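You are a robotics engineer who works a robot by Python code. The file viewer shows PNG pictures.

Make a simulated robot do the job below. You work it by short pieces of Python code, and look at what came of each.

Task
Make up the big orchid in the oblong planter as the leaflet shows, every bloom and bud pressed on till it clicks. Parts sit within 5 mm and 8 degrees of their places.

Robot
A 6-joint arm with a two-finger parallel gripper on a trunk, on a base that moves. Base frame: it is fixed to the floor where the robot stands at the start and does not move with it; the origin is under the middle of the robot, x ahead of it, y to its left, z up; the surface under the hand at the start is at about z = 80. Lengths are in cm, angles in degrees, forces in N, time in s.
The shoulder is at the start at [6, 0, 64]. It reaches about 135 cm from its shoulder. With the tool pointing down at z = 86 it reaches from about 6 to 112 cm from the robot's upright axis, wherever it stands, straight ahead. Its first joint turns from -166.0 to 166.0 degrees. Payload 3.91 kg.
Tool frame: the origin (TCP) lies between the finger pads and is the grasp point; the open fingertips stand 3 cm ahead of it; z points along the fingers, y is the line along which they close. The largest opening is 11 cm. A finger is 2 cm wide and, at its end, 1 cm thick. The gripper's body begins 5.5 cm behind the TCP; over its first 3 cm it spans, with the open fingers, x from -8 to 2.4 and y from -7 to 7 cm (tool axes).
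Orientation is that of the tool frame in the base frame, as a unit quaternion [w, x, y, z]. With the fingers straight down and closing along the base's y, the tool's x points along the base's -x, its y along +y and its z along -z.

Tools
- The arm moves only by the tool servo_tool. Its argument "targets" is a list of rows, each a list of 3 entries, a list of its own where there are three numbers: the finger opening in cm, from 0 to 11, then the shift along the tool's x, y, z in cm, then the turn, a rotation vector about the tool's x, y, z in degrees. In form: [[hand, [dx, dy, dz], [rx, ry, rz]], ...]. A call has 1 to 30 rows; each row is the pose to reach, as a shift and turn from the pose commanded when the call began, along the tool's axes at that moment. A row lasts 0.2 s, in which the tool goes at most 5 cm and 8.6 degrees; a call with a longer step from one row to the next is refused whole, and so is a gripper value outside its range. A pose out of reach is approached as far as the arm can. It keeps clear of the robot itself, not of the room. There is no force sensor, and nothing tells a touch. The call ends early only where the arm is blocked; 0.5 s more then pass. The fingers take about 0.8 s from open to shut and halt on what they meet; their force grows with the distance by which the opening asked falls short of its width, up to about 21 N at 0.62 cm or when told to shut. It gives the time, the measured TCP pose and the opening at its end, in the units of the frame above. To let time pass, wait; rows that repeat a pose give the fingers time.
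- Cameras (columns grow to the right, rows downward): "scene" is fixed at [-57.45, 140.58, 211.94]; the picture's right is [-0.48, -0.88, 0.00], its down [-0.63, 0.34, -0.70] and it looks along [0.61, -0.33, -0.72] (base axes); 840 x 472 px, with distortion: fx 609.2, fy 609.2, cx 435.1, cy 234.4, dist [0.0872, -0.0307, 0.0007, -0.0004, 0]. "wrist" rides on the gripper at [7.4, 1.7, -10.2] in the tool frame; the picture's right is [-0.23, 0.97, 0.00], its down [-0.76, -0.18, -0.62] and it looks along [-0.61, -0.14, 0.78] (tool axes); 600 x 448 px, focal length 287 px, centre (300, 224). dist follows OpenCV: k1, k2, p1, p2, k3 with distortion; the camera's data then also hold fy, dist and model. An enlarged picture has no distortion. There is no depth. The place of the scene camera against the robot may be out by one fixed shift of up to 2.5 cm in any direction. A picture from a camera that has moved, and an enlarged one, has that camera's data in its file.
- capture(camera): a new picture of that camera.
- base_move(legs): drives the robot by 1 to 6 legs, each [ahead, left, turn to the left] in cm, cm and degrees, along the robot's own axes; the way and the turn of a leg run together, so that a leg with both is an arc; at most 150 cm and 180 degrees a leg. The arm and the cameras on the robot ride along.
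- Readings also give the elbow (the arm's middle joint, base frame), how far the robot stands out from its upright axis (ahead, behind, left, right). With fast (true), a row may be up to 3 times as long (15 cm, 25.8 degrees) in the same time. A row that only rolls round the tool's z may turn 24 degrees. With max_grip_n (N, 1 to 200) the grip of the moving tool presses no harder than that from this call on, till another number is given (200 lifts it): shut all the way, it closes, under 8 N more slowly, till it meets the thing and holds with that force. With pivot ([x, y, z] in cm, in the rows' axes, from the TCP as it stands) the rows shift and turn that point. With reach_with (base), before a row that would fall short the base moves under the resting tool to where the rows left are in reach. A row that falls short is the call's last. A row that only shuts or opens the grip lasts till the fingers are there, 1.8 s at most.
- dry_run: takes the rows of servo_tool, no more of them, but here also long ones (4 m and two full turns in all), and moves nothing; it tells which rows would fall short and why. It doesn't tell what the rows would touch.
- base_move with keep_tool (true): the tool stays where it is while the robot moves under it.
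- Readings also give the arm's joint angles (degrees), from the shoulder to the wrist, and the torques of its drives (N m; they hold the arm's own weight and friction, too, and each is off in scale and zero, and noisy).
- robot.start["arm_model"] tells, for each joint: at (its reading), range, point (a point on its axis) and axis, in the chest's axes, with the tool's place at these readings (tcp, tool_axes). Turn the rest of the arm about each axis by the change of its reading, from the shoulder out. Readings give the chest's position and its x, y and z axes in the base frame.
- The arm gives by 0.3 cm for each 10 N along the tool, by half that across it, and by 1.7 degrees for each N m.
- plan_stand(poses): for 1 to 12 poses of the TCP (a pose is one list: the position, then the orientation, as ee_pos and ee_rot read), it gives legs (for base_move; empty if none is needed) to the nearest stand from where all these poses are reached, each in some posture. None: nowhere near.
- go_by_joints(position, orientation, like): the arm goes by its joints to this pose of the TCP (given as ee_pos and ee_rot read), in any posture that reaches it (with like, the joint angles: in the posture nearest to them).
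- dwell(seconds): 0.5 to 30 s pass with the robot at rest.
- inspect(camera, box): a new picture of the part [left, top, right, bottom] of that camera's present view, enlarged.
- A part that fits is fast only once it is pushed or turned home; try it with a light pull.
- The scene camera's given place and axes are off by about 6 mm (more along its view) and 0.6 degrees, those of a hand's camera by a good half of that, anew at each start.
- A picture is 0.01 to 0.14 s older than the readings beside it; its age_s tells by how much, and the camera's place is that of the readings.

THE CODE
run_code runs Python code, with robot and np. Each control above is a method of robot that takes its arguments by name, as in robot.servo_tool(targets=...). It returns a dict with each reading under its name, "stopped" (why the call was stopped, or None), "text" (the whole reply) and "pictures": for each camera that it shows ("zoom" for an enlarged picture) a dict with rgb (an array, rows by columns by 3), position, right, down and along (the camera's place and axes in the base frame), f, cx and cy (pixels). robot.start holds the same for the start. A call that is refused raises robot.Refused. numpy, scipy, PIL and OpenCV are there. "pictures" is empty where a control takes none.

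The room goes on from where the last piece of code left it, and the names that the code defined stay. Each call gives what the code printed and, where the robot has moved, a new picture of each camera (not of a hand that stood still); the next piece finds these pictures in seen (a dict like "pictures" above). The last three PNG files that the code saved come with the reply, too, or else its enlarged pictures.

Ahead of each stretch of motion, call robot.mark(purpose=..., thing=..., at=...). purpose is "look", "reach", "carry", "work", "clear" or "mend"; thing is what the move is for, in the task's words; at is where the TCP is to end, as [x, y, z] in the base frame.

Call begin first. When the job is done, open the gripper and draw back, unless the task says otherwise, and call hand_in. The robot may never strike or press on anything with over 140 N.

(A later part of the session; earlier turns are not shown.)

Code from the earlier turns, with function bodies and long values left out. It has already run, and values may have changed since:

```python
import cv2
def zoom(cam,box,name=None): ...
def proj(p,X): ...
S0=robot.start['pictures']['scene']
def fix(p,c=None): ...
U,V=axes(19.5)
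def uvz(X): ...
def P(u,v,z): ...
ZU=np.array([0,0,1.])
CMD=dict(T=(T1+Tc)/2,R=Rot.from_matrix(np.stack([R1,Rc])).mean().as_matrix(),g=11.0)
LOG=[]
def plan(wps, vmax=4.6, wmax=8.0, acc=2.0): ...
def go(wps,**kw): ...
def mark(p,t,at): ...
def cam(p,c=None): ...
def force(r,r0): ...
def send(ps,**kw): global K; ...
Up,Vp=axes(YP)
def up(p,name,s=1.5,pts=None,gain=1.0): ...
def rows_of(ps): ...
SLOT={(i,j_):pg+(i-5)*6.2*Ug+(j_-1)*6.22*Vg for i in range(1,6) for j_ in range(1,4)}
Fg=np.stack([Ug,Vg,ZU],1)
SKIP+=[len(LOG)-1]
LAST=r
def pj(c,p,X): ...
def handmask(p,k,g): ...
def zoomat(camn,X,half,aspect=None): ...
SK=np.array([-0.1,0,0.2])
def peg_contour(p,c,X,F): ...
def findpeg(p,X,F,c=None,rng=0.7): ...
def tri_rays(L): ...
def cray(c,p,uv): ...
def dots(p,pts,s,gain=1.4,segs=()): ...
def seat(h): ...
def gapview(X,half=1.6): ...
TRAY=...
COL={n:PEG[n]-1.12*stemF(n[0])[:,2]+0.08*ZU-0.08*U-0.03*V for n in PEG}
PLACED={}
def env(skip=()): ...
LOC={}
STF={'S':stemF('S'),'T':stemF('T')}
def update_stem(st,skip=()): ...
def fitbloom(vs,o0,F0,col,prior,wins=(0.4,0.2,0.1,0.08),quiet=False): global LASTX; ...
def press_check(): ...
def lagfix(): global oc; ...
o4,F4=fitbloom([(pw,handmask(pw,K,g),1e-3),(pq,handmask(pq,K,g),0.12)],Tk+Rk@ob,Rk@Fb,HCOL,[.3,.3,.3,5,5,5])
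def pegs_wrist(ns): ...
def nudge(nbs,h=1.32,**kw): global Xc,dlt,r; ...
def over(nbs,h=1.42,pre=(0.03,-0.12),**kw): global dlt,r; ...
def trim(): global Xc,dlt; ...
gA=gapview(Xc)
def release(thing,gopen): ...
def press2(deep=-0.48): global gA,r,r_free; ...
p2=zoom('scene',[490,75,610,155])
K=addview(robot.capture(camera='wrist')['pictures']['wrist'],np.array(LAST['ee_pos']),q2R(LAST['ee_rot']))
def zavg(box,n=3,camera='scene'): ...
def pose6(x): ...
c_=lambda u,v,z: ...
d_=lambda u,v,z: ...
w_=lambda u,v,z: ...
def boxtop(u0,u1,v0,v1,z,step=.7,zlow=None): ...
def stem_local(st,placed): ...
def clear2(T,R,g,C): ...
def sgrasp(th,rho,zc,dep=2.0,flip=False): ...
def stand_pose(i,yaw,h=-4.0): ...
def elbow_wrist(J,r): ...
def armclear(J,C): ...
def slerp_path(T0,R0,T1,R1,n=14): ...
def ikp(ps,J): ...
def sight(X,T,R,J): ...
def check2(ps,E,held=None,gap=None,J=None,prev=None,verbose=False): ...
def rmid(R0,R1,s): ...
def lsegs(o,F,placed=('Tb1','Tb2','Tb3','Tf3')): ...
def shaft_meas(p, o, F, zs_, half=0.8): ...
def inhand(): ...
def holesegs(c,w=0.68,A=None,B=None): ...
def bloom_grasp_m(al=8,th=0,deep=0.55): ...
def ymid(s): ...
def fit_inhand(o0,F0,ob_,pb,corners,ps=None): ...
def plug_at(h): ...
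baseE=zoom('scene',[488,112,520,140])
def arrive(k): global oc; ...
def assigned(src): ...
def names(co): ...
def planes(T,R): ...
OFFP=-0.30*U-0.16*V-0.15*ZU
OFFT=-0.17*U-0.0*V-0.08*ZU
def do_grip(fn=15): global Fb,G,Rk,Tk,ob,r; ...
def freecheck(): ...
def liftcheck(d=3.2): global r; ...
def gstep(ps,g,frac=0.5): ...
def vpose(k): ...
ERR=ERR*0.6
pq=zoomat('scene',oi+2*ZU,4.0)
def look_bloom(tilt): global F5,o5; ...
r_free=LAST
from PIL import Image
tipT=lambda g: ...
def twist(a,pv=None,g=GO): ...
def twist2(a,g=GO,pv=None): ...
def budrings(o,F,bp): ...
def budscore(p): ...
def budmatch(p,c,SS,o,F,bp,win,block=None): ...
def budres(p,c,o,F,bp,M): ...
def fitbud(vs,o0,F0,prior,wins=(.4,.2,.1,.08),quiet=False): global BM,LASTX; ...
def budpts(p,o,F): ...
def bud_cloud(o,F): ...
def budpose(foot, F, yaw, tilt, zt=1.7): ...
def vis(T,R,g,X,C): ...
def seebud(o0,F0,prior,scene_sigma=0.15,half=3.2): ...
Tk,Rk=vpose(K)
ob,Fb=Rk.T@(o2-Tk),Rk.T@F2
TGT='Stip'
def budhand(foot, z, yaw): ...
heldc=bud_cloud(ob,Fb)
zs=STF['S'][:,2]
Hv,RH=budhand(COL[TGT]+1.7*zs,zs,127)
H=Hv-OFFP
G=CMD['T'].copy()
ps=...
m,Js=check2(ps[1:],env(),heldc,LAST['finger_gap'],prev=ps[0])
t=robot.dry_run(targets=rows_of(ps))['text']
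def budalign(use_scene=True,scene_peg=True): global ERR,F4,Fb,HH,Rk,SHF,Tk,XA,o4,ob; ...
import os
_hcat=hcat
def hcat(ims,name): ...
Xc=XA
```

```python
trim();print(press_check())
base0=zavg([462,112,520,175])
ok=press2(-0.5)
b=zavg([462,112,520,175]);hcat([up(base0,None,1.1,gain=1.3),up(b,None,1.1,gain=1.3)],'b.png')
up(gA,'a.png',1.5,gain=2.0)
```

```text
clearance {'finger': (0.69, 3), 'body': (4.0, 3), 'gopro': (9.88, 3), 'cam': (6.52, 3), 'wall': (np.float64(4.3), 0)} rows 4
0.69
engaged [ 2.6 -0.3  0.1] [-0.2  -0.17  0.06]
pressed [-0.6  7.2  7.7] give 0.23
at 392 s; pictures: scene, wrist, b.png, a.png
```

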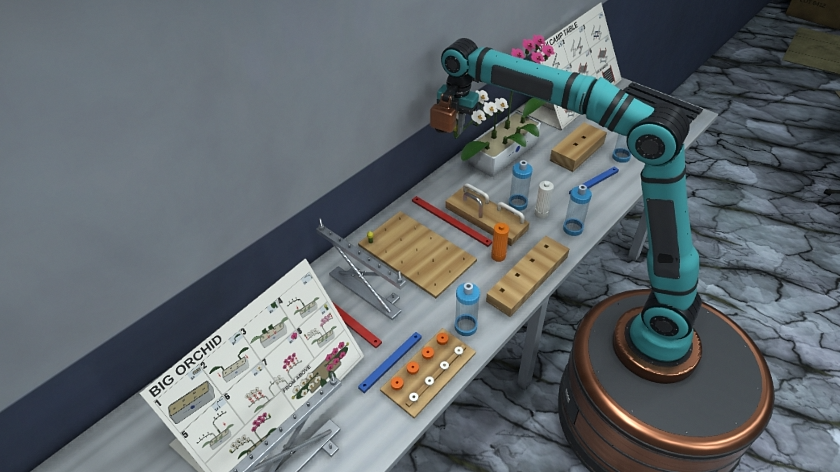

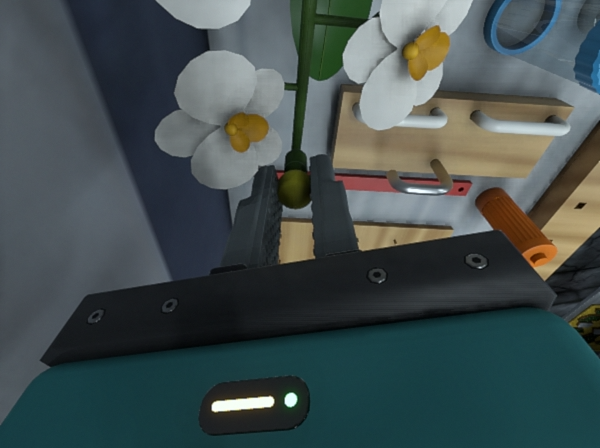

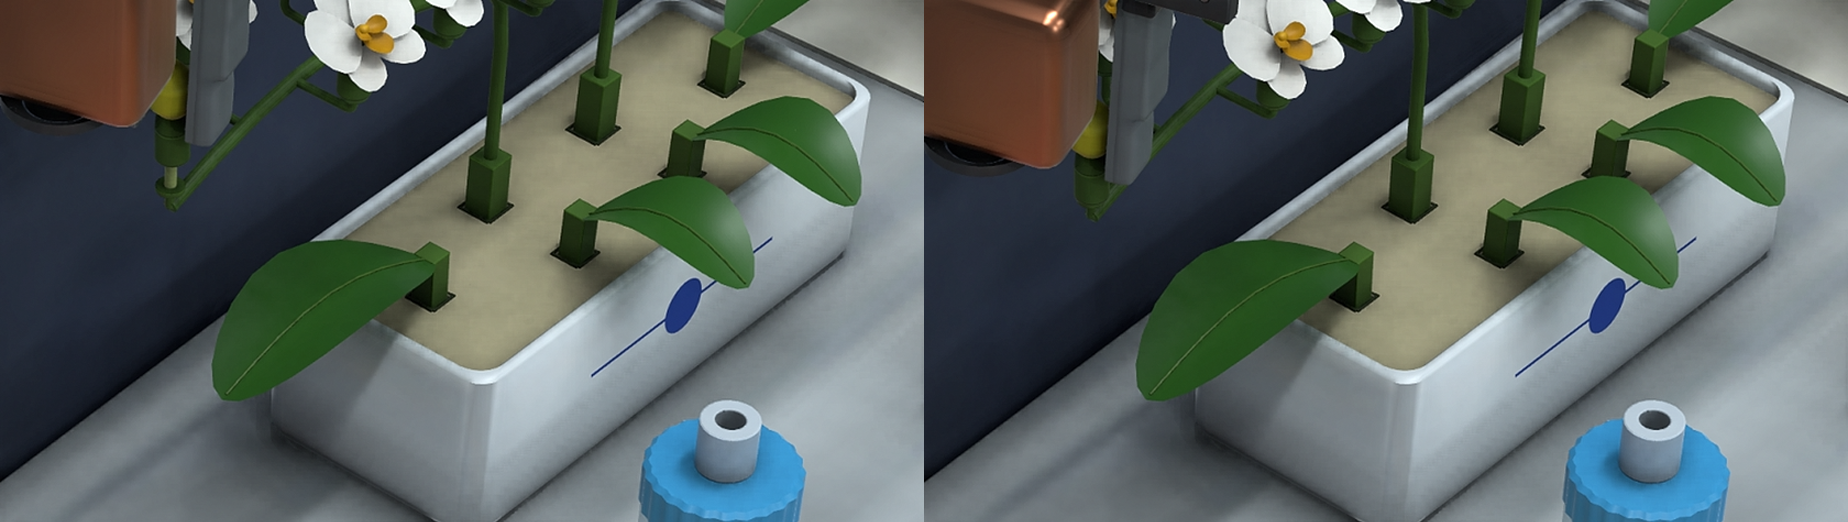

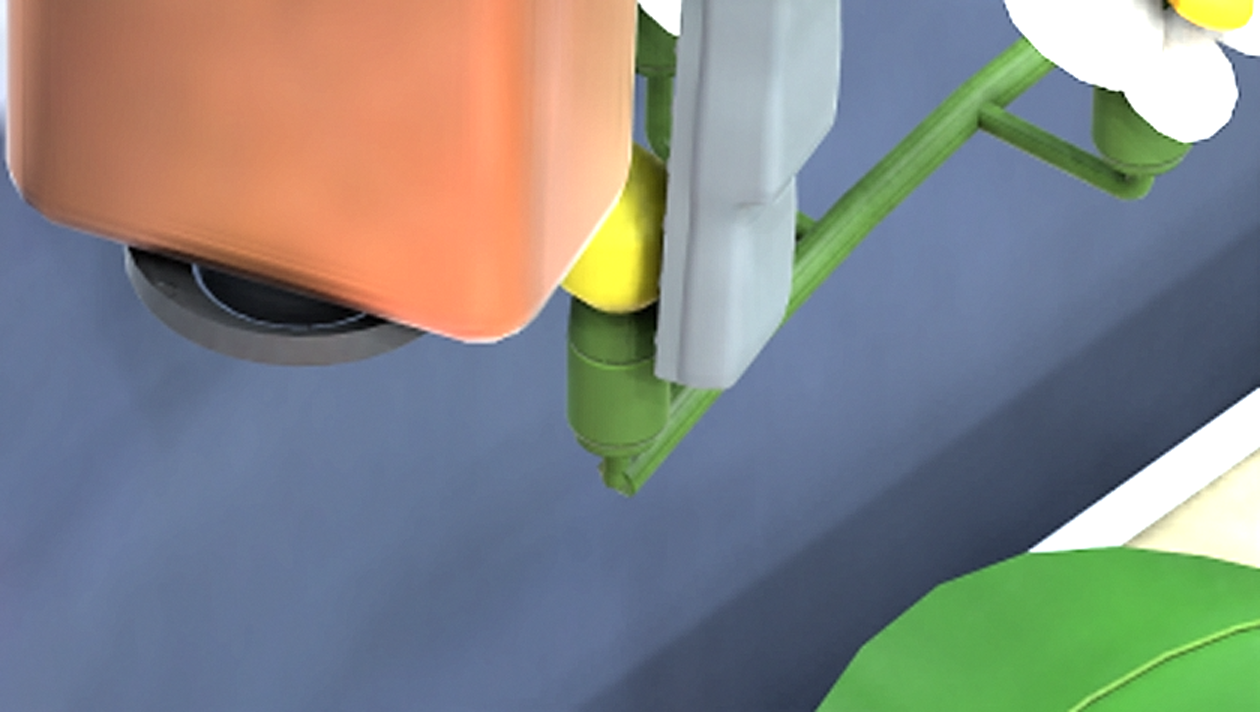

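```python
mark('work','bud',seat(0.55))
r=go([dict(T=seat(0.5)-0.2*Vp,v=0.45)],acc=1.2,quiet=True);SKIP.append(len(LOG)-1);print('pull',force(r,r_free)[0],uvz(vpose(K)[0]-CMD['T']))
gB=gapview(Xc);hcat([up(gA,None,1.1,gain=2.0),up(gB,None,1.1,gain=2.0)],'a.png')
b=zoom('scene',[488,112,520,140]);hcat([up(baseE,None,0.9,gain=1.3),up(b,None,0.9,gain=1.3)],'b.png')
```

```text
pull [ 0.3 -1.8 -1.1] [-0.28 -0.16 -0.06]
at 393 s; pictures: scene, wrist, a.png, b.png
```

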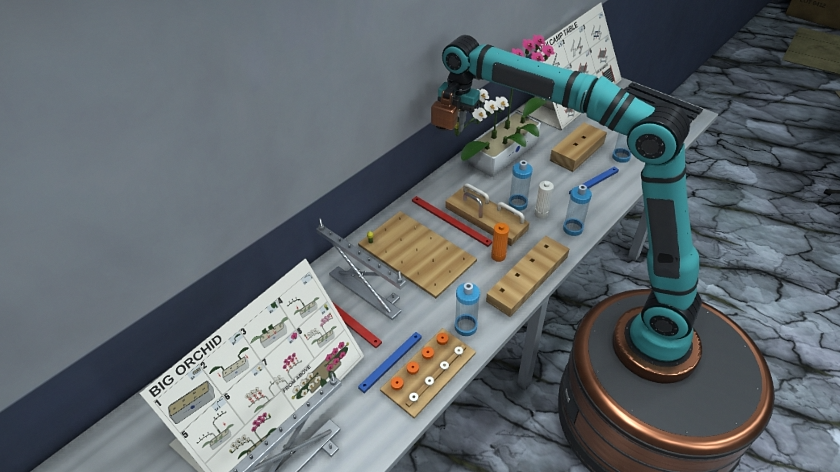

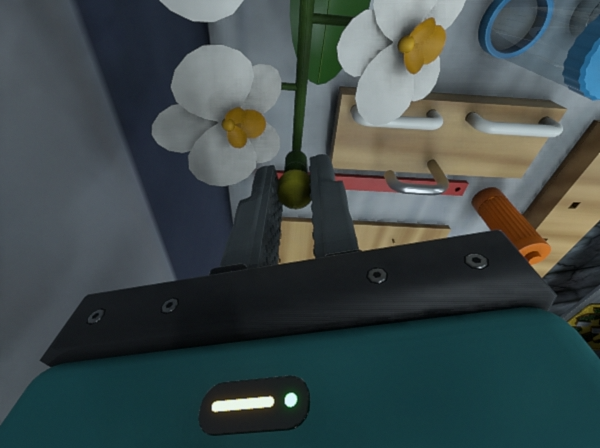

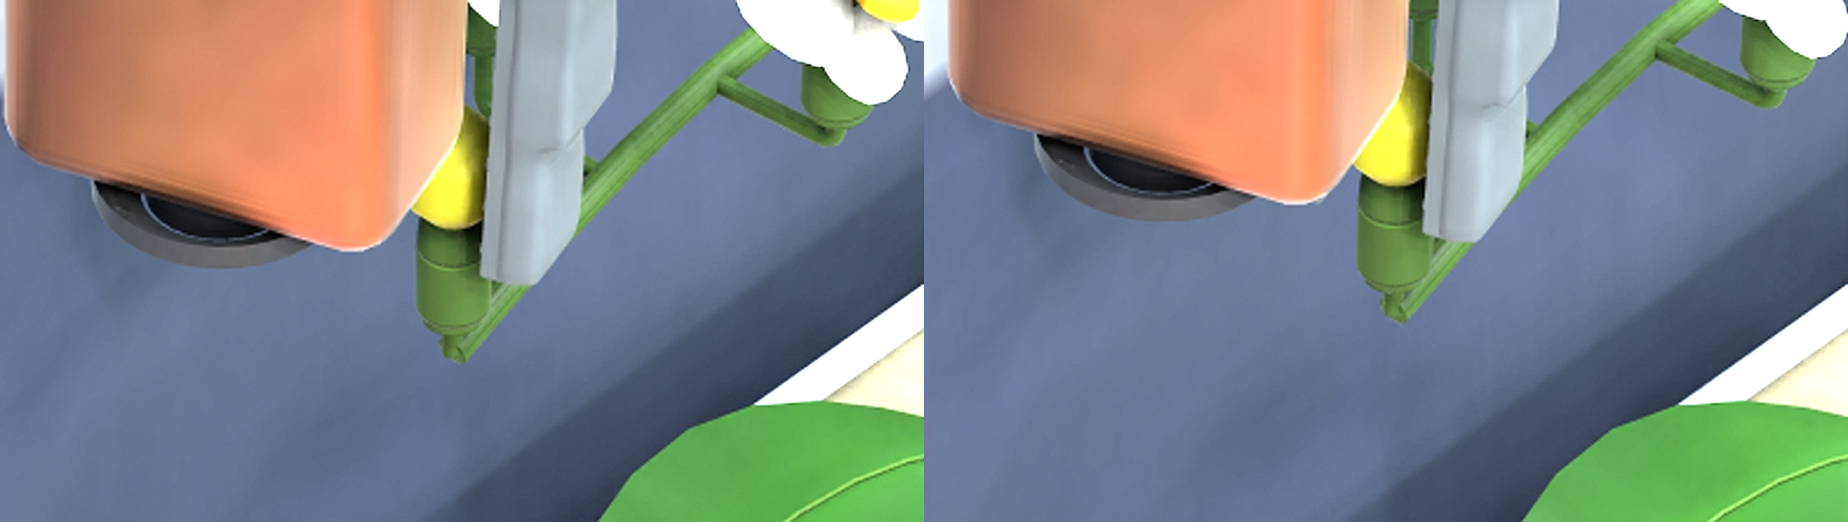

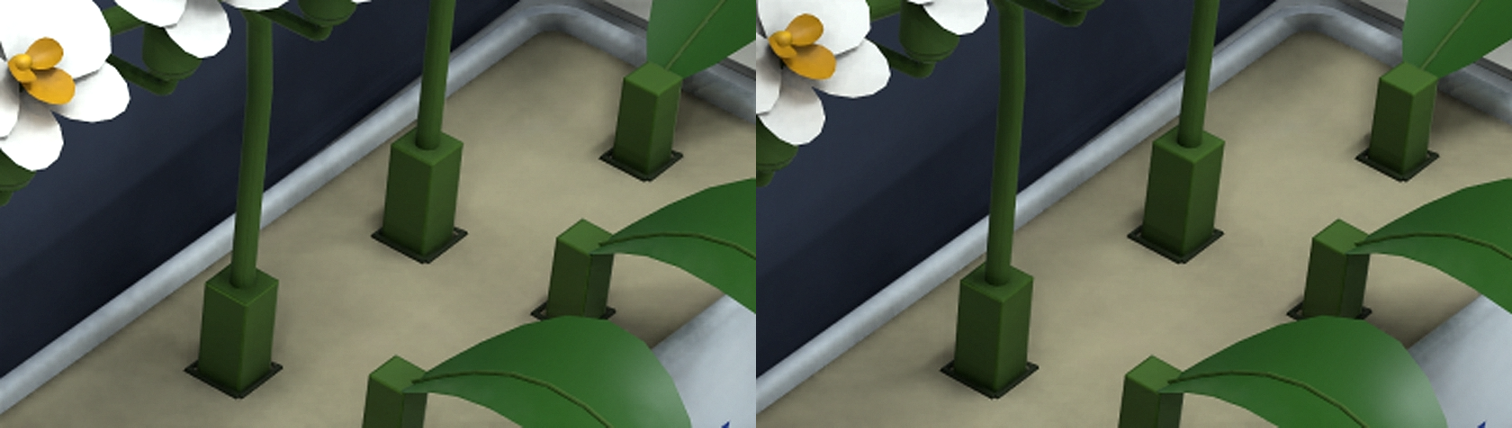

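```python
T=seat(-0.12)+0.05*U;mark('work','bud',T)
ps=plan([dict(T=T,v=0.45)],acc=1.2)
r=send(ps,quiet=True);SKIP.append(len(LOG)-1)
mark('clear','bud',T);r=send([(T,CMD['R'],3.3)],quiet=True);SKIP.append(len(LOG)-1)
PLACED['Stip']=(COL['Stip'],STF['S']);LASTPEG='Stip'
o5,F5,ims=seebud(COL['Stip'],STF['S'],[.4,.4,.15,3,3,1e-3],scene_sigma=.2)
Tk,Rk=vpose(K);print('gap',LAST['finger_gap'],'head in tool',(Rk.T@(o5+2.95*F5[:,2]-Tk)).round(2),uvz(o5-COL['Stip']))
hcat(ims,'a.png')
b=zoom('scene',[488,112,520,140]);hcat([up(baseE,None,0.9,gain=1.3),up(b,None,0.9,gain=1.3)],'b.png')
CUR=(5,3);foot0=SLOT[CUR]+Fg@SK;TILT=11
Gv,Rg=budpose(foot0,np.eye(3),108,TILT);G=Gv-OFFT+np.array([0.1*U[0],0.1*U[1],0])+0.1*V
R0_=CMD['R'].copy();T0_=CMD['T'].copy()
wps=[dict(T=T0_-2.6*R0_[:,0]+1.6*ZU,b=1.5,v=2.0),dict(T=P(88.3,58,104),R=rmid(R0_,Rg,.6),b=8),dict(T=G-8*Rg[:,2],R=Rg,b=4),dict(T=G-3.5*Rg[:,2],b=0.5),dict(T=G,v=1.6)]
ps=plan(wps);m,Js=check2(ps,env(),verbose=True)
print(robot.dry_run(targets=rows_of(ps))['text'])
```

```text
bud fit d [ 0.15  0.08 -0.  ] rot [0.2 0.8] shift [-0.09 -0.03] n [83, 23] med 0.23
gap 3.34 head in tool [-0.01 -0.33  1.47] [ 0.12  0.09 -0.01]
0 [ 87.75  37.52 104.9 ] [ 75.   3.  90. -96.] {'finger': 0.65} 
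1 [ 87.38  39.26 105.73] [ 74.   3.  91. -94.] {'finger': 0.89} 
2 [ 87.46  42.37 105.59] [ 73.   4.  91. -91.] {'finger': 2.53} 
3 [ 87.7   46.83 105.14] [ 72.   5.  90. -85.] {} 
4 [ 87.94  51.33 104.65] [ 70.   6.  90. -79.] {} 
5 [ 88.17  55.75 103.63] [ 69.   7.  89. -74.] {} 
6 [ 88.36  59.92 101.88] [ 68.   7.  87. -70.] {} 
7 [88.52 63.74 99.45] [ 68.   8.  84. -66.] {} 
8 [88.66 67.31 96.64] [ 68.   9.  81. -62.] {} 
9 [88.79 70.58 93.53] [ 69.   9.  78. -59.] {} 
10 [88.83 71.8  90.24] [ 71.   9.  75. -58.] {'finger': 2.35} 
11 [88.84 72.15 88.43] [ 72.   9.  73. -58.] {'finger': 0.94, 'gopro': 2.68} 
12 [88.85 72.46 86.88] [ 73.  10.  72. -58.] {'finger': 0.6, 'gopro': 2.64} 
13 [88.85 72.68 85.75] [ 74.  10.  71. -59.] {'finger': 0.6, 'gopro': 2.64} 
clear {'finger': (0.6, 12), 'body': (4.32, 0), 'gopro': (2.64, 12), 'cam': (6.81, 0), 'back': (4.53, 13), 'wall': (3.9, 10), 'table': (10.6, 13), 'arm': (13.3, 13)} rows 14 max joint step [3. 2. 0. 2. 1. 3. 6.]
every row is in reach
at 395 s; pictures: scene, wrist, a.png, b.png
```

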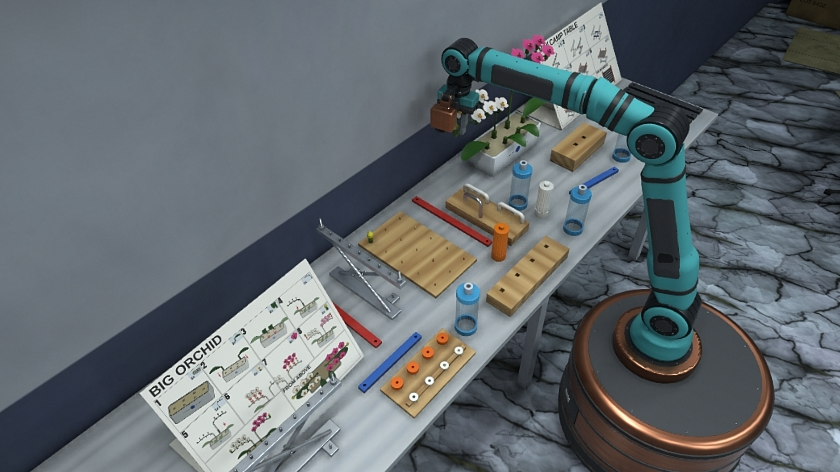

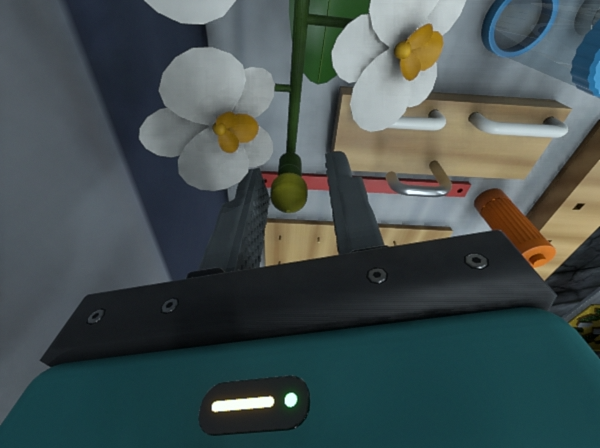

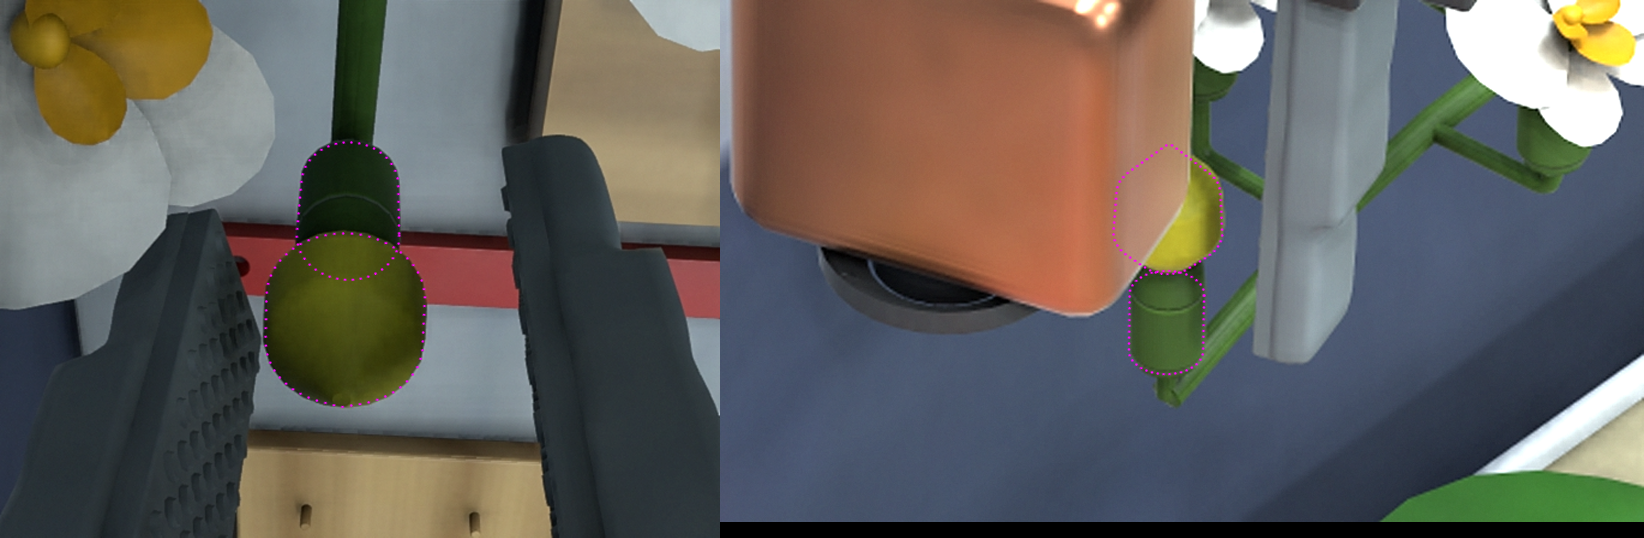

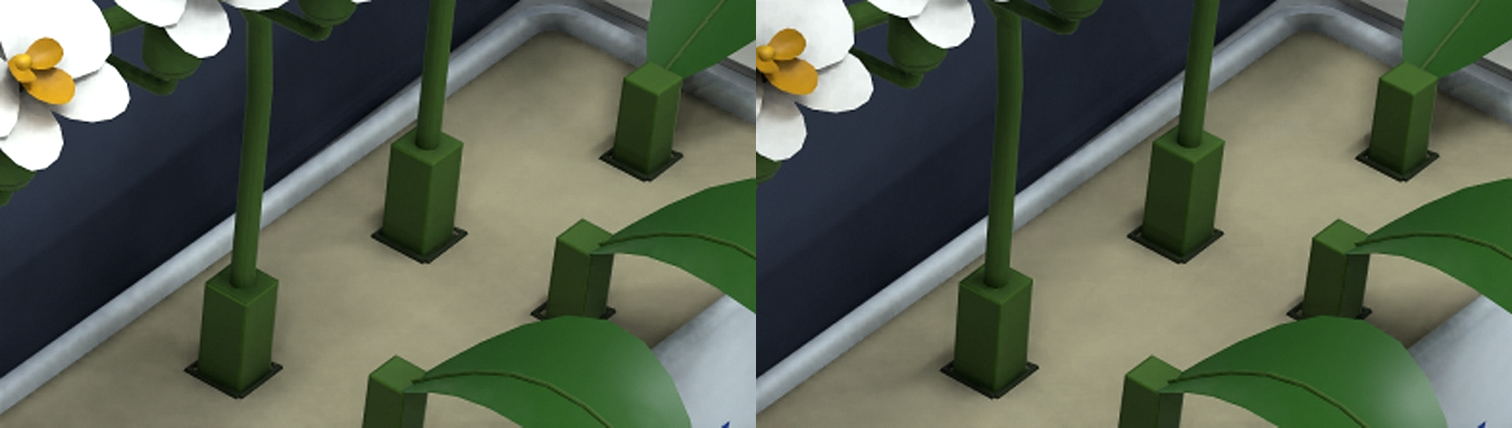

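```python
mark('clear','bud',ps[1][0]);
robot.mark(purpose='reach',thing='bud',at=[round(float(x),1) for x in G])
r=send(ps)
o1,F1,ims=seebud(foot0,np.eye(3),[.3,.3,.1,.5,.5,1e-3]);hcat(ims,'a.png')
Tk,Rk=vpose(K);print('head in tool',(Rk.T@(o1+2.95*F1[:,2]-Tk)).round(2),'foot',uvz(o1))
```

```text
t 398.6 rows 14 cmd [88.85 72.68 85.75] ee-cmd [-0.41  0.11 -0.09] [-0.08  0.14  0.11] cam-cmd [-0.34  0.16 -0.06] [-0.16  0.18  0.1 ] gap 3.34 
  J [-32.7, 28.2, 0.0, 74.8, 9.5, 70.9, -58.3] tq [0.33, -56.36, -0.45, -21.29, 0.33, -0.49, -0.08]
bud fit d [-0.02  0.05  0.08] rot [-0.1 -0.2] shift [-0.01  0.02] n [95, 39] med 0.17
head in tool [ 0.16 -0.11  1.6 ] foot [88.59 72.94 81.13]
at 399 s; pictures: scene, wrist, a.png
```

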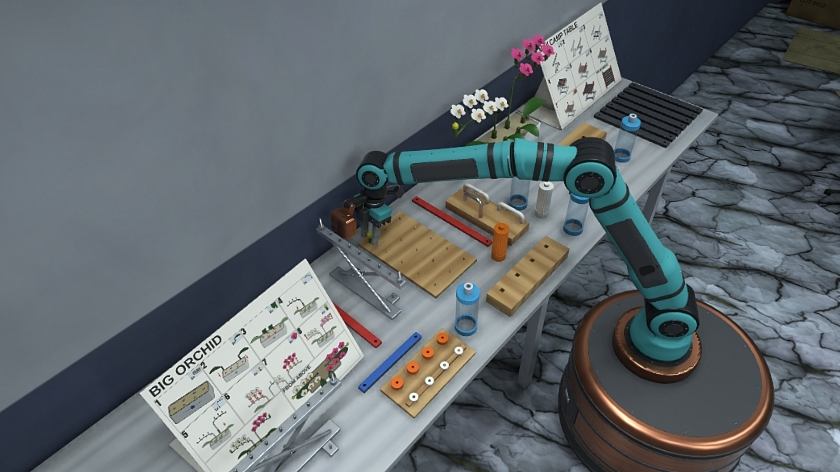

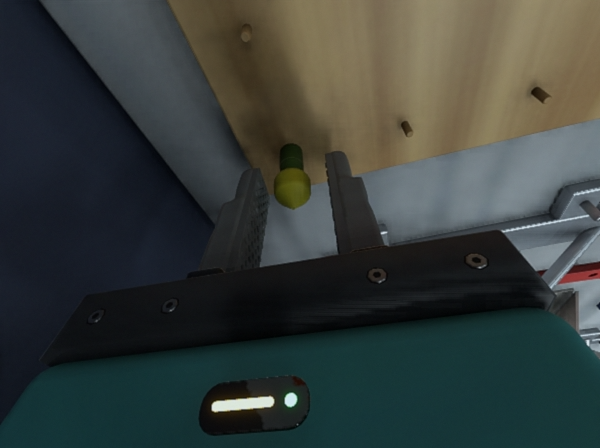

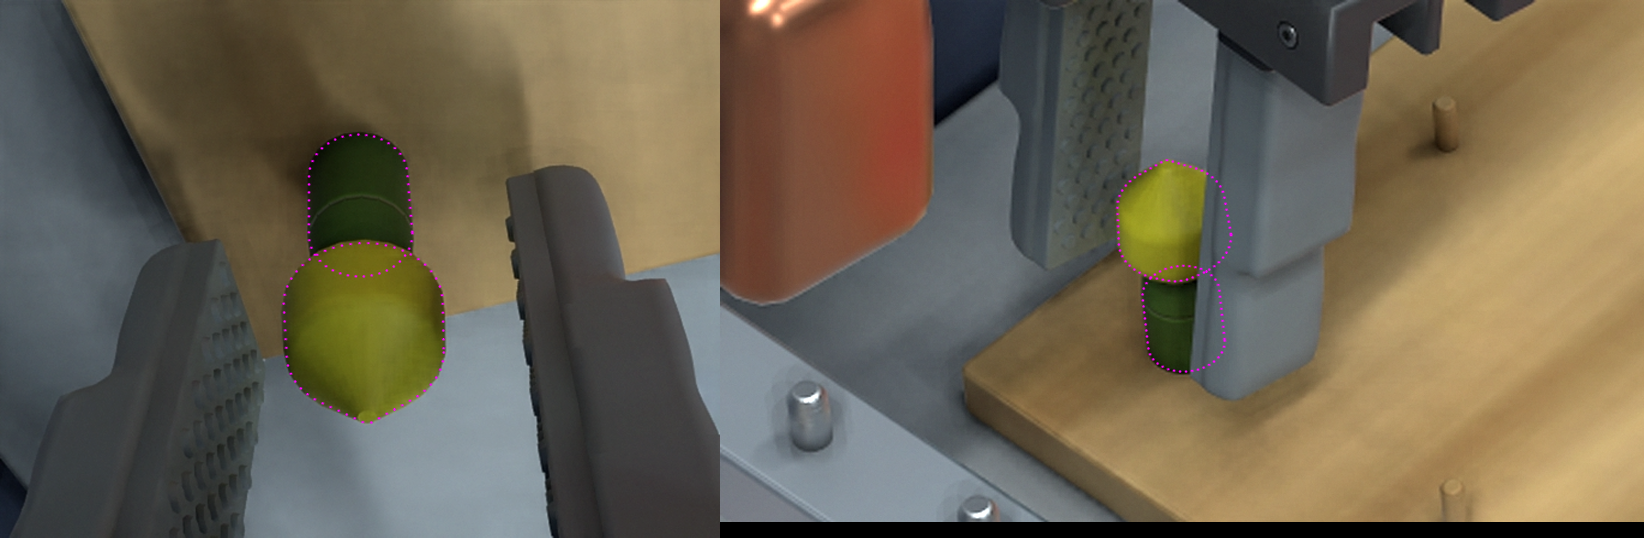

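```python
hd=Rk.T@(o1+2.95*F1[:,2]-Tk);G=CMD['T']+CMD['R']@np.array([0.5*hd[0],hd[1],0]);r0=LAST
mark('reach','bud',G);r=send([(G,Rg,0),(G,Rg,0)],max_grip_n=18);print(force(r,r0)[0])
o2,F2,ims=seebud(o1,F1,[.3,.3,.15,5,5,1e-3]);hcat(ims,'a.png')
Tk,Rk=vpose(K);ob,Fb=Rk.T@(o2-Tk),Rk.T@F2;print('head in tool',(ob+2.95*Fb[:,2]).round(2),'axis',Fb[:,2].round(3),'foot',uvz(o2))
TRAY.pop(CUR);TGT='Ttip';heldc=bud_cloud(ob,Fb)
iS=update_stem('S');iT=update_stem('T',skip=('Ttip',));hcat([iS,iT],'b.png')
zs=STF['T'][:,2]
Hv,RH=budhand(COL[TGT]+1.75*zs,zs,95);H=Hv-OFFP;G=CMD['T'].copy()
ps=plan([dict(T=G+2.2*ZU,v=1.5,b=.8),dict(T=P(88.2,66,104),b=7),dict(T=P(87.8,40,118),b=12),dict(T=P(87.9,-4,121.5),R=RH,b=4),dict(T=H+5*ZU-0.3*V,b=2.5),dict(T=H+0.6*ZU,b=0.4),dict(T=H,v=0.8)])
m,Js=check2(ps[1:],env(),heldc,LAST['finger_gap'],prev=ps[0],verbose=True)
print(len(ps),robot.dry_run(targets=rows_of(ps[:30]))['text'])
```

```text
t 399.6 rows 2 cmd [88.96 72.6  85.73] ee-cmd [-0.34  0.11 -0.07] [-0.08  0.14  0.11] cam-cmd [-0.31 -0.08 -0.04] [-0.07  0.21  0.03] gap 1.74 
  J [-32.5, 28.3, 0.0, 74.6, 9.5, 71.0, -58.4] tq [0.18, -57.35, -1.09, -21.48, 0.26, -0.59, -0.12]
[ 0.8  0.4 -0.8]
bud fit d [ 0.08 -0.05  0.  ] rot [-0.7  1.5] shift [-0.06  0.02] n [60, 23] med 0.07
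head in tool [ 0.04 -0.01  1.62] axis [-0.194 -0.025 -0.981] foot [88.57 72.86 81.13]
stem S pitch/roll/yaw [ 0.  -0.4  0. ] shift [-0.   -0.    0.01] {}
stem T pitch/roll/yaw [-0.  -0.2  0. ] shift [ 0.   -0.01  0.04] {}
0 [88.94 72.42 88.32] [ 72.  10.  74. -58.] {'gopro': 2.44} 
1 [88.82 71.35 90.96] [ 71.   9.  76. -59.] {'gopro': 2.95} 
2 [88.63 69.71 94.97] [ 69.   9.  79. -59.] {} 
3 [88.44 67.96 99.05] [ 66.   9.  83. -59.] {} 
4 [ 88.27  65.52 102.76] [ 64.  10.  87. -60.] {} 
5 [ 88.15  62.27 105.78] [ 63.  10.  89. -62.] {} 
6 [ 88.08  58.46 108.06] [ 63.  10.  91. -64.] {} 
7 [ 88.02  54.54 110.17] [ 62.  10.  94. -66.] {} 
8 [ 87.96  50.62 112.28] [ 61.  10.  96. -68.] {} 
9 [ 87.91  46.63 114.24] [ 61.  11.  98. -71.] {} 
10 [ 87.87  42.5  115.89] [ 60.  11. 100. -73.] {} 
11 [ 87.84  38.25 117.21] [ 59.  11. 101. -75.] {} 
12 [ 87.83  33.91 118.18] [ 59.  11. 103. -78.] {} 
13 [ 87.82  29.51 118.82] [ 59.  12. 104. -80.] {} 
14 [ 87.83  25.07 119.19] [ 58.  12. 104. -82.] {} 
15 [ 87.84  20.64 119.54] [ 58.  12. 105. -84.] {} 
16 [ 87.85  16.2  119.89] [ 56.  13. 106. -86.] {} 
17 [ 87.86  11.77 120.25] [ 55.  13. 107. -88.] {} 
18 [ 87.87   7.33 120.6 ] [ 52.  13. 108. -90.] {} 
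19 [ 87.88   2.9  120.95] [ 49.  14. 110. -91.] {} 
20 [ 87.9   -1.54 121.23] [ 46.  14. 112. -93.] {} 
21 [ 87.95  -5.9  120.43] [ 44.  14. 112. -95.] {} 
22 [ 88.05  -9.92 118.53] [ 44.  14. 111. -98.] {} 
23 [ 88.1  -11.49 115.34] [  49.   14.  108. -100.] {'finger': 1.53, 'held': 2.1} [ 87.93 -11.26 111.25]
24 [ 88.1  -11.36 113.42] [  52.   14.  105. -100.] {'finger': 0.97, 'held': 1.28} [ 87.93 -11.13 109.34]
25 [ 88.1  -11.35 112.7 ] [  54.   14.  104. -100.] {'finger': 1.06, 'held': 0.56} [ 87.93 -11.12 108.62]
clear {'finger': (0.97, 24), 'body': (6.74, 25), 'gopro': (2.44, 0), 'cam': (15.09, 17), 'back': (4.84, 0), 'wall': (3.8, 0), 'table': (12.4, 0), 'held': (0.56, 25), 'hwall': (9.7, 0), 'htable': (3.5, 0), 'arm': (14.4, 0)} rows 26 max joint step [4. 2. 0. 5. 0. 4. 3.]
27 every row is in reach
at 400 s; pictures: scene, wrist, a.png, b.png
```

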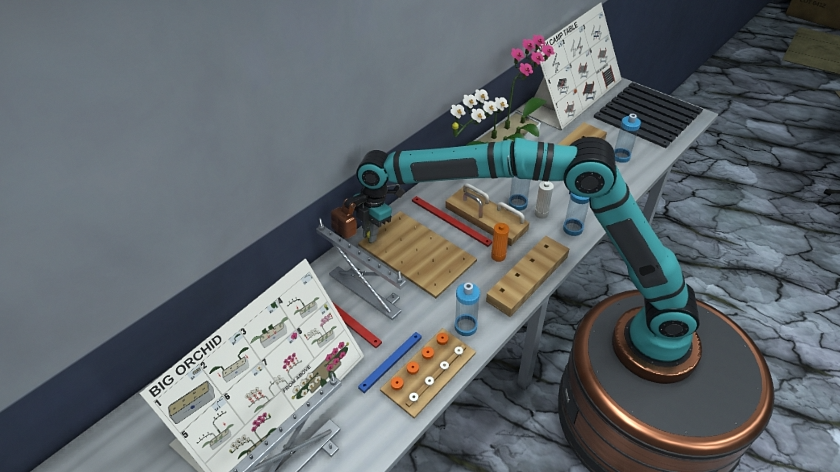

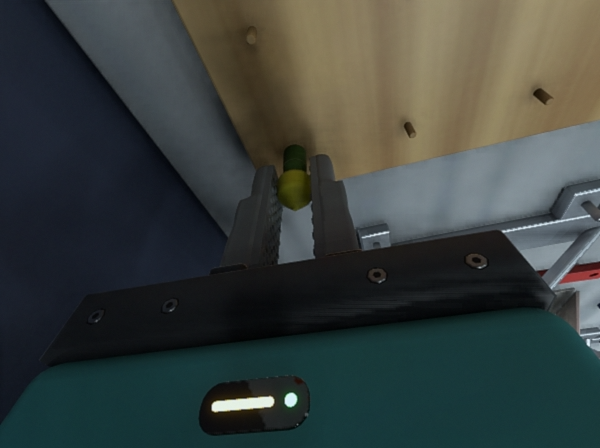

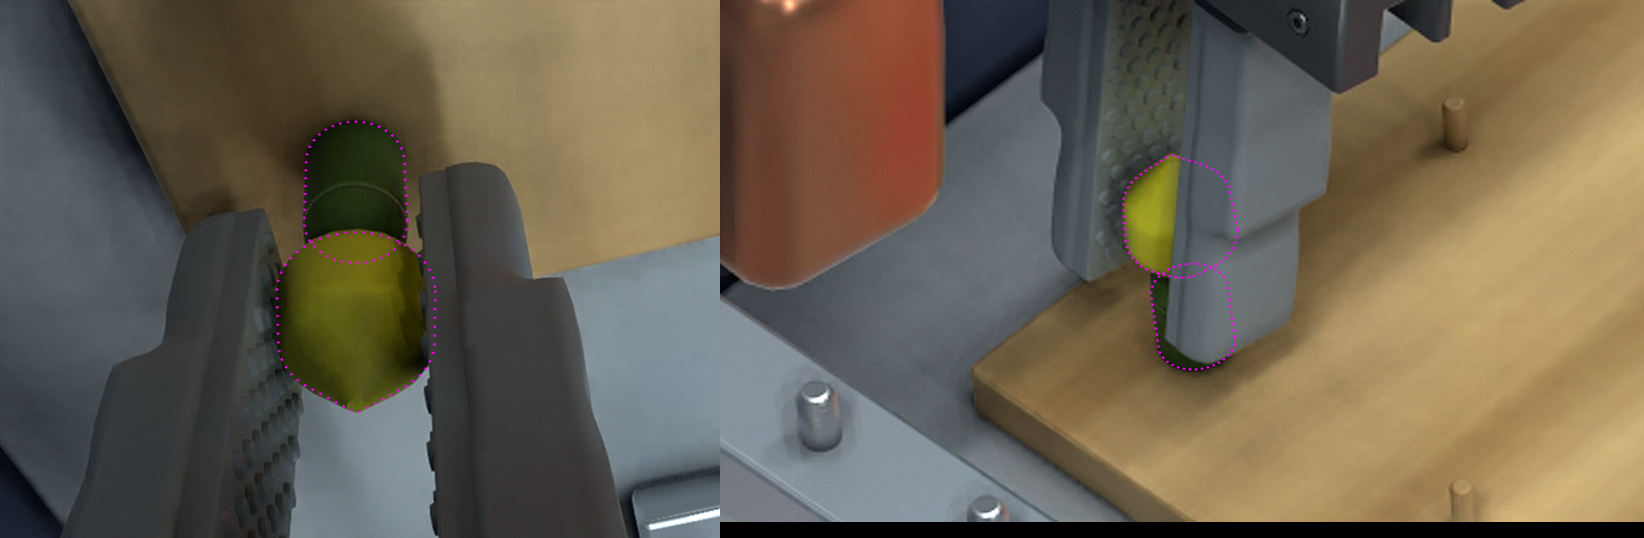

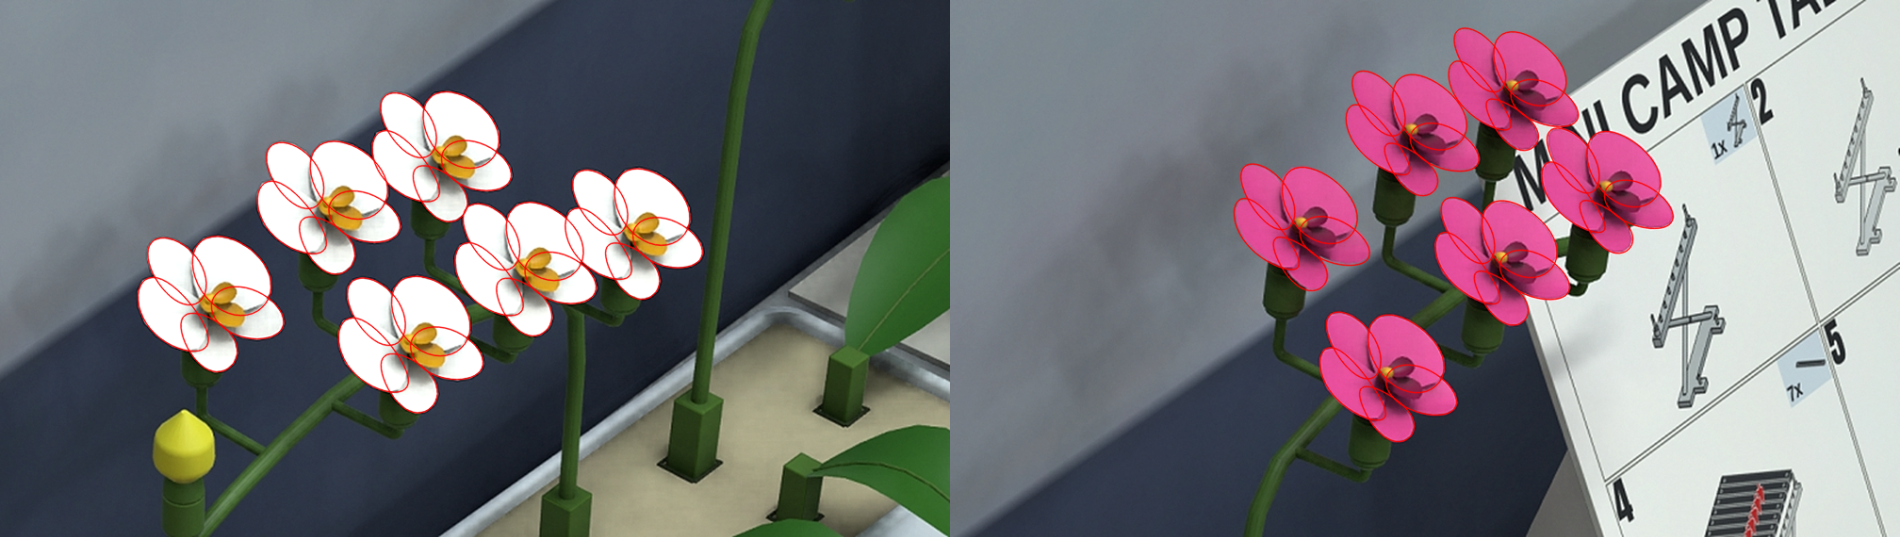

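```python
ps=plan([dict(T=G+2.2*ZU,v=1.5,b=.8),dict(T=P(88.2,66,104),b=7),dict(T=P(87.8,40,118),b=12),dict(T=P(87.9,-5,121.5),R=RH,b=4),dict(T=H+5.8*ZU-0.5*V,b=2.0,v=3.5),dict(T=H+0.6*ZU,b=0.4,v=2.0),dict(T=H,v=0.8)])
m,Js=check2(ps[1:],env(),heldc,LAST['finger_gap'],prev=ps[0]);print(len(ps))
t=robot.dry_run(targets=rows_of(ps[:30]))['text'];assert m>0.4 and 'every row' in t and len(ps)<=30
mark('carry','bud',H);r=send(ps)
budalign(scene_peg=False)
```

```text
clear {'finger': (0.98, 25), 'body': (6.74, 26), 'gopro': (2.45, 0), 'cam': (15.05, 16), 'back': (4.85, 0), 'wall': (3.8, 0), 'table': (12.5, 0), 'held': (0.56, 26), 'hwall': (9.7, 0), 'htable': (3.6, 0), 'arm': (14.4, 0)} rows 27 max joint step [4. 2. 0. 4. 0. 4. 2.]
28
t 406.5 rows 28 cmd [ 88.1  -11.35 112.7 ] ee-cmd [-0.21 -0.08  0.03] [-0.08 -0.16 -0.07] cam-cmd [-0.23 -0.05 -0.02] [-0.24 -0.2  -0.22] gap 1.74 
  J [28.1, 23.1, 0.0, 54.4, 13.8, 104.1, -100.7] tq [0.09, -50.53, -1.24, -20.21, 0.48, -0.27, -0.16]
bud fit d [-0.02 -0.03  0.03] rot [ 0.4 -0.3] shift [-0.14  0.29] n [48, 11] med 0.17
wrist+height [0.25 0.16 0.01] h 1.73 peg [ 87.76 -11.1  106.47] model [ 87.97 -11.28 106.47] [0.03 0.35 0.01]
axis off [ 0.4 -0.4 -0. ]
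at 406 s; pictures: scene, wrist, a.png
```

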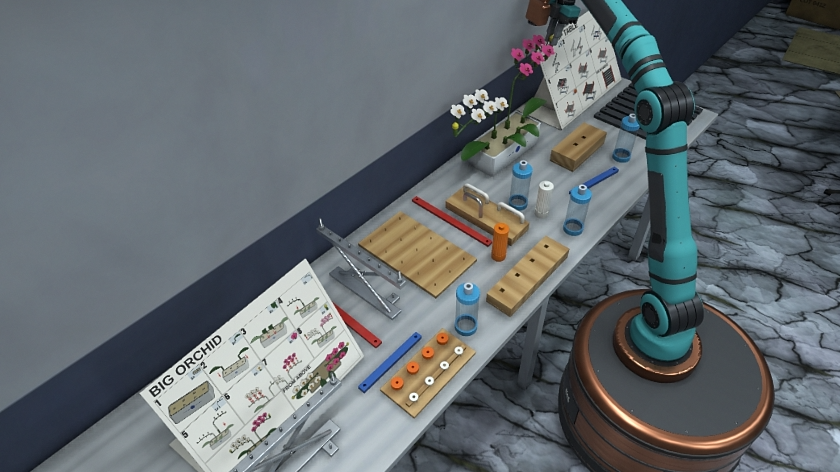

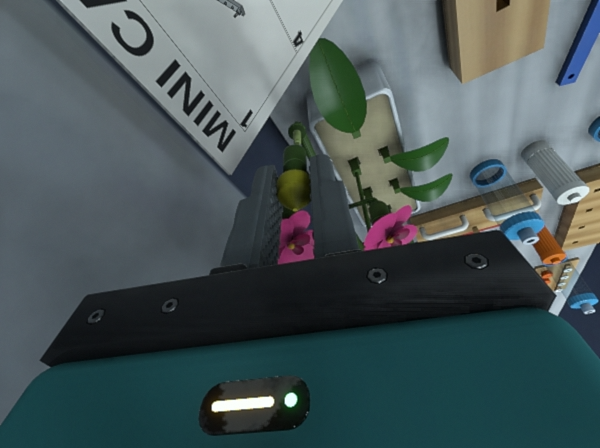

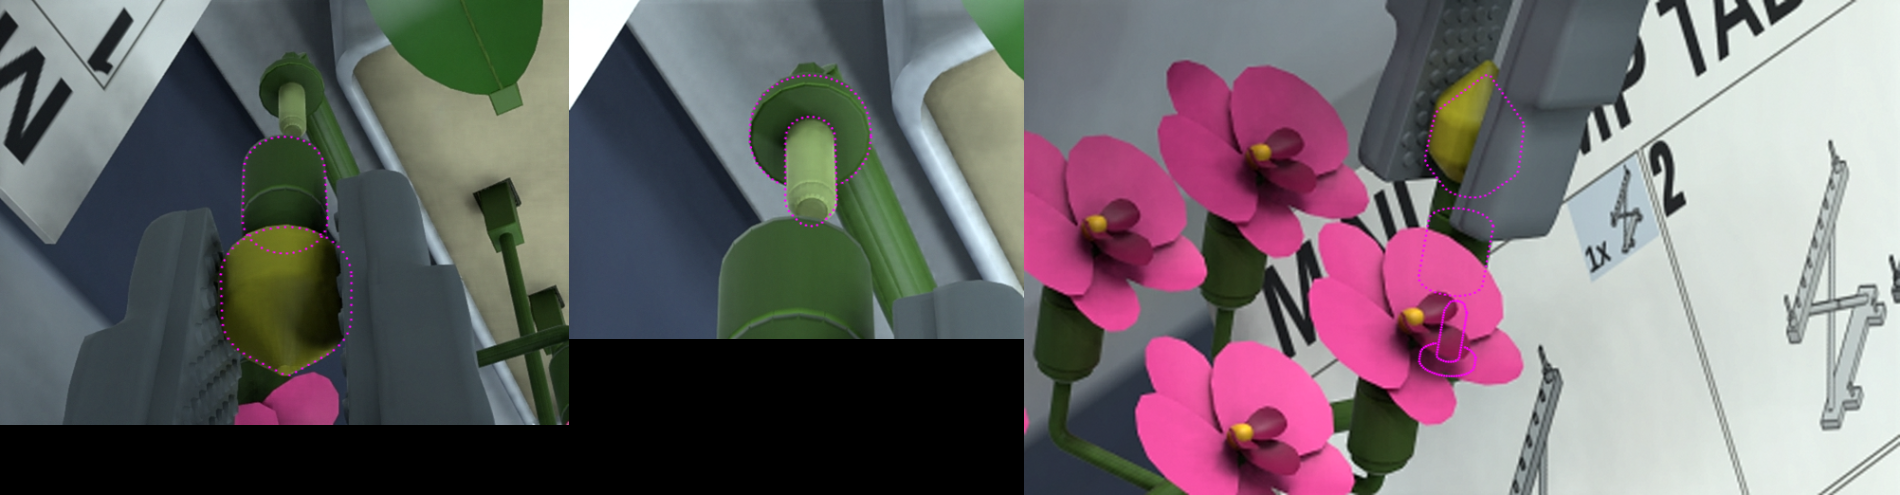

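```python
def scenemask(p,g):
    T,R=vpose(K);c=cam(p);m=np.zeros(p['rgb'].shape[:2],np.uint8);h=g/2
    for x0,x1,y0,y1,z0,z1 in[(-1.05,1.05,h-.1,h+1.15,0,3.05),(-1.05,1.05,h-.1,h+1.6,-5.5,0.4)]:
        X=np.array([[x,y,z] for x in(x0,x1) for y in(y0,y1) for z in(z0,z1)])@R.T+T;uv,_=pj(c,p,X)
        cv2.fillConvexPoly(m,cv2.convexHull(uv.astype(np.int32)),1)
    im=p['rgb'].astype(float);m|=((im[...,0]>1.4*im[...,1])&(im[...,2]>im[...,1])).astype(np.uint8)
    return cv2.dilate(m,np.ones((9,9),np.uint8))>0
def budalign2():
    global ERR,HH,XA,o4,F4,Tk,Rk,SHF,p2,pq
    n=TGT;F=STF[n[0]];Tk,Rk=vpose(K);g=LAST['finger_gap']
    pw=zoomat('wrist',Tk+Rk@ob+1.0*ZU,3.2);c0=proj(fix(S0),COL[n]+3.2*ZU);pq=zavg([int(x) for x in np.r_[c0-[14,11],c0+[14,11]]])
    o4,F4=fitbud([(pw,handmask(pw,K,g),1e-3),(pq,scenemask(pq,g),0.15)],Tk+Rk@ob,Rk@Fb,[.04,.04,.04,1.5,1.5,1e-3],wins=(.25,.15,.1,.08))
    cs=cam(pq);sh=cs[1][:,:2]@LASTX[8:10];SHF=sh
    p2=zoomat('wrist',COL[n]+0.5*ZU,1.5);uw,cw=findpeg(p2,COL[n],F,rng=.45);rw=cray(cam(p2),p2,uw)
    Xz=rw[0]+rw[1]*(COL[n][2]-sh[2]-rw[0][2])/rw[1][2]
    def er(X): h=(o4-X)@F[:,2];return o4-X-h*F[:,2],h
    print('wrist+height',uvz(er(Xz)[0]),'h',round(er(Xz)[1],2),'peg',uvz(Xz),'model',uvz(COL[n]-sh),uvz(er(COL[n]-sh)[0]),'ray',uvz(rw[1]))
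    X,res=tri_rays([(*rw,4),(COL[n]-sh,cs[1][:,2],1)]);print('wrist+scene model',uvz(er(X)[0]),round(er(X)[1],2),res)
    XA=Xz;ERR,HH=er(XA);print('axis off',np.degrees(uvz(np.cross(F[:,2],F4[:,2])*100)/100).round(1))
    hcat([dots(pw,budpts(pw,o4,F4),1.0,gain=1.4),dots(p2,cw,1.0,gain=1.5),dots(pq,budpts(pq,o4+sh,F4),1.2,gain=1.6)],'a.png')
budalign2()
# second opinion: the neighbouring blooms in the wrist picture against their model places
for n in('Tf3','Tb3'):
    p=zoomat('wrist',PLACED[n][0]+3*ZU,3.5)
    try:
        o,F=fitbloom([(p,handmask(p,K,LAST['finger_gap']),1e-3)],*PLACED[n],'p',[.4,.4,.02,.3,.3,.3]);print(n,uvz(o-PLACED[n][0]))
    except Exception as e: print(n,e)
print('LOC',LOC['Ttip'],LOC['Stip'],LOC['Tf3'],LOC['Sf3'],LOC['Tb3'],LOC['Sb3'])
```

```text
bud fit d [-0.02 -0.    0.01] rot [-0.  -0.3] shift [-0.08 -0.02] n [52, 37] med 0.26
wrist+height [0.19 0.05 0.  ] h 1.93 peg [ 87.82 -10.96 106.25] model [ 87.86 -11.08 106.25] [0.14 0.16 0.01] ray [ 0.24  0.51 -0.83]
wrist+scene model [0.21 0.09 0.  ] 1.84 [0.0, 0.01]
axis off [ 0.1 -0.1 -0. ]
bloom fit d [-0.1   0.04 -0.  ] rot [-0.  0. -0.] shift [] n [14] med 0.29
Tf3 [-0.1   0.04 -0.  ]
bloom fit d [-0.14  0.19 -0.  ] rot [-0.1  0.1 -0.8] shift [] n [46] med 0.48
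Tb3 [-0.14  0.19  0.  ]
LOC [ 2.05822362e-15 -1.95969840e+01  2.14536607e+01] [9.62569968e-15 1.96298542e+01 1.49398831e+01] [  2.78       -15.47130667  23.54551006] [ 2.78       15.55584965 17.02810994] [ -2.78       -12.76331454  23.16133631] [-2.78       12.7310743  16.62773282]
at 406 s; pictures: a.png
```

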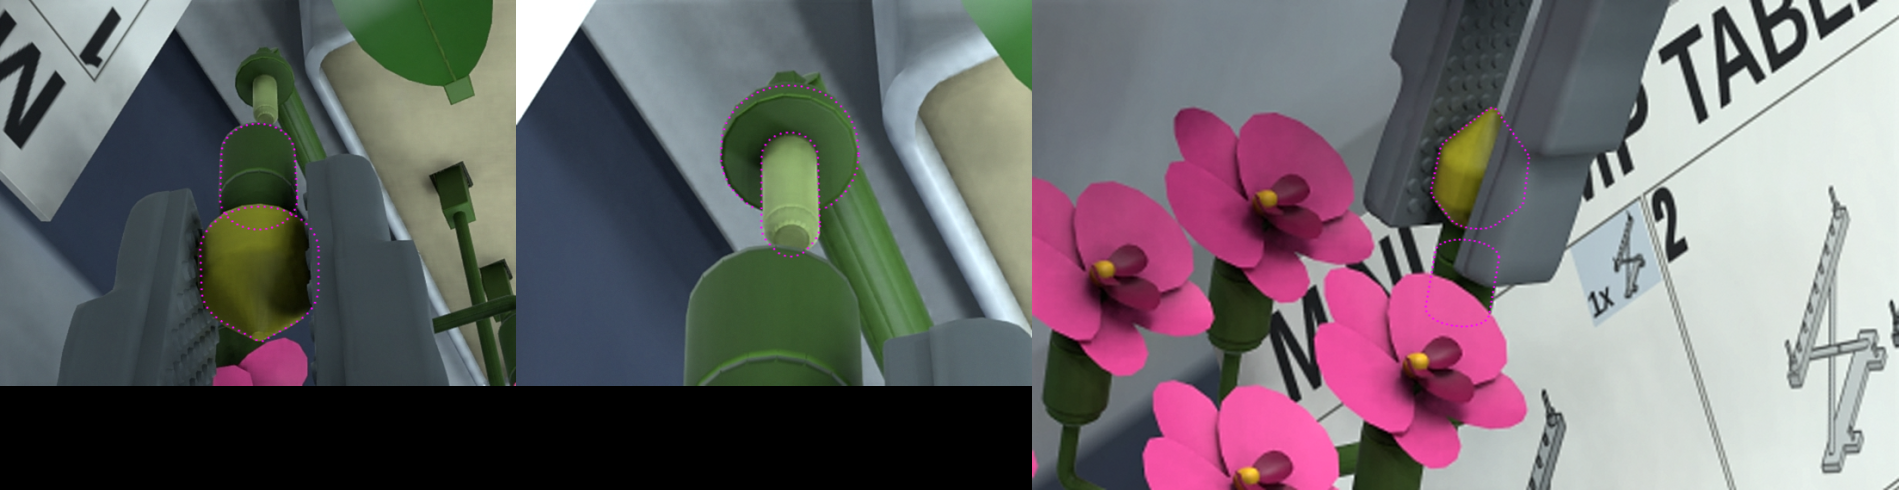

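```python
Th=CMD['T'].copy();dlt=-(0.19*U+0.07*V)-1.88*zs;Xc=XA
mark('carry','bud',seat(1.42));r=go([dict(T=seat(1.42),v=0.5)],acc=1.2,quiet=True)
budalign2()
```

```text
bud fit d [-0.01 -0.02  0.02] rot [0.1 0. ] shift [-0.04 -0.07] n [46, 30] med 0.25
wrist+height [-0.07  0.02  0.  ] h 1.44 peg [ 87.87 -11.02 106.22] model [ 87.87 -11.02 106.22] [-0.07  0.02  0.  ] ray [ 0.26  0.52 -0.81]
wrist+scene model [-0.07  0.02  0.  ] 1.44 [0.0, 0.0]
axis off [0.5 0.1 0. ]
at 407 s; pictures: scene, wrist, a.png
```

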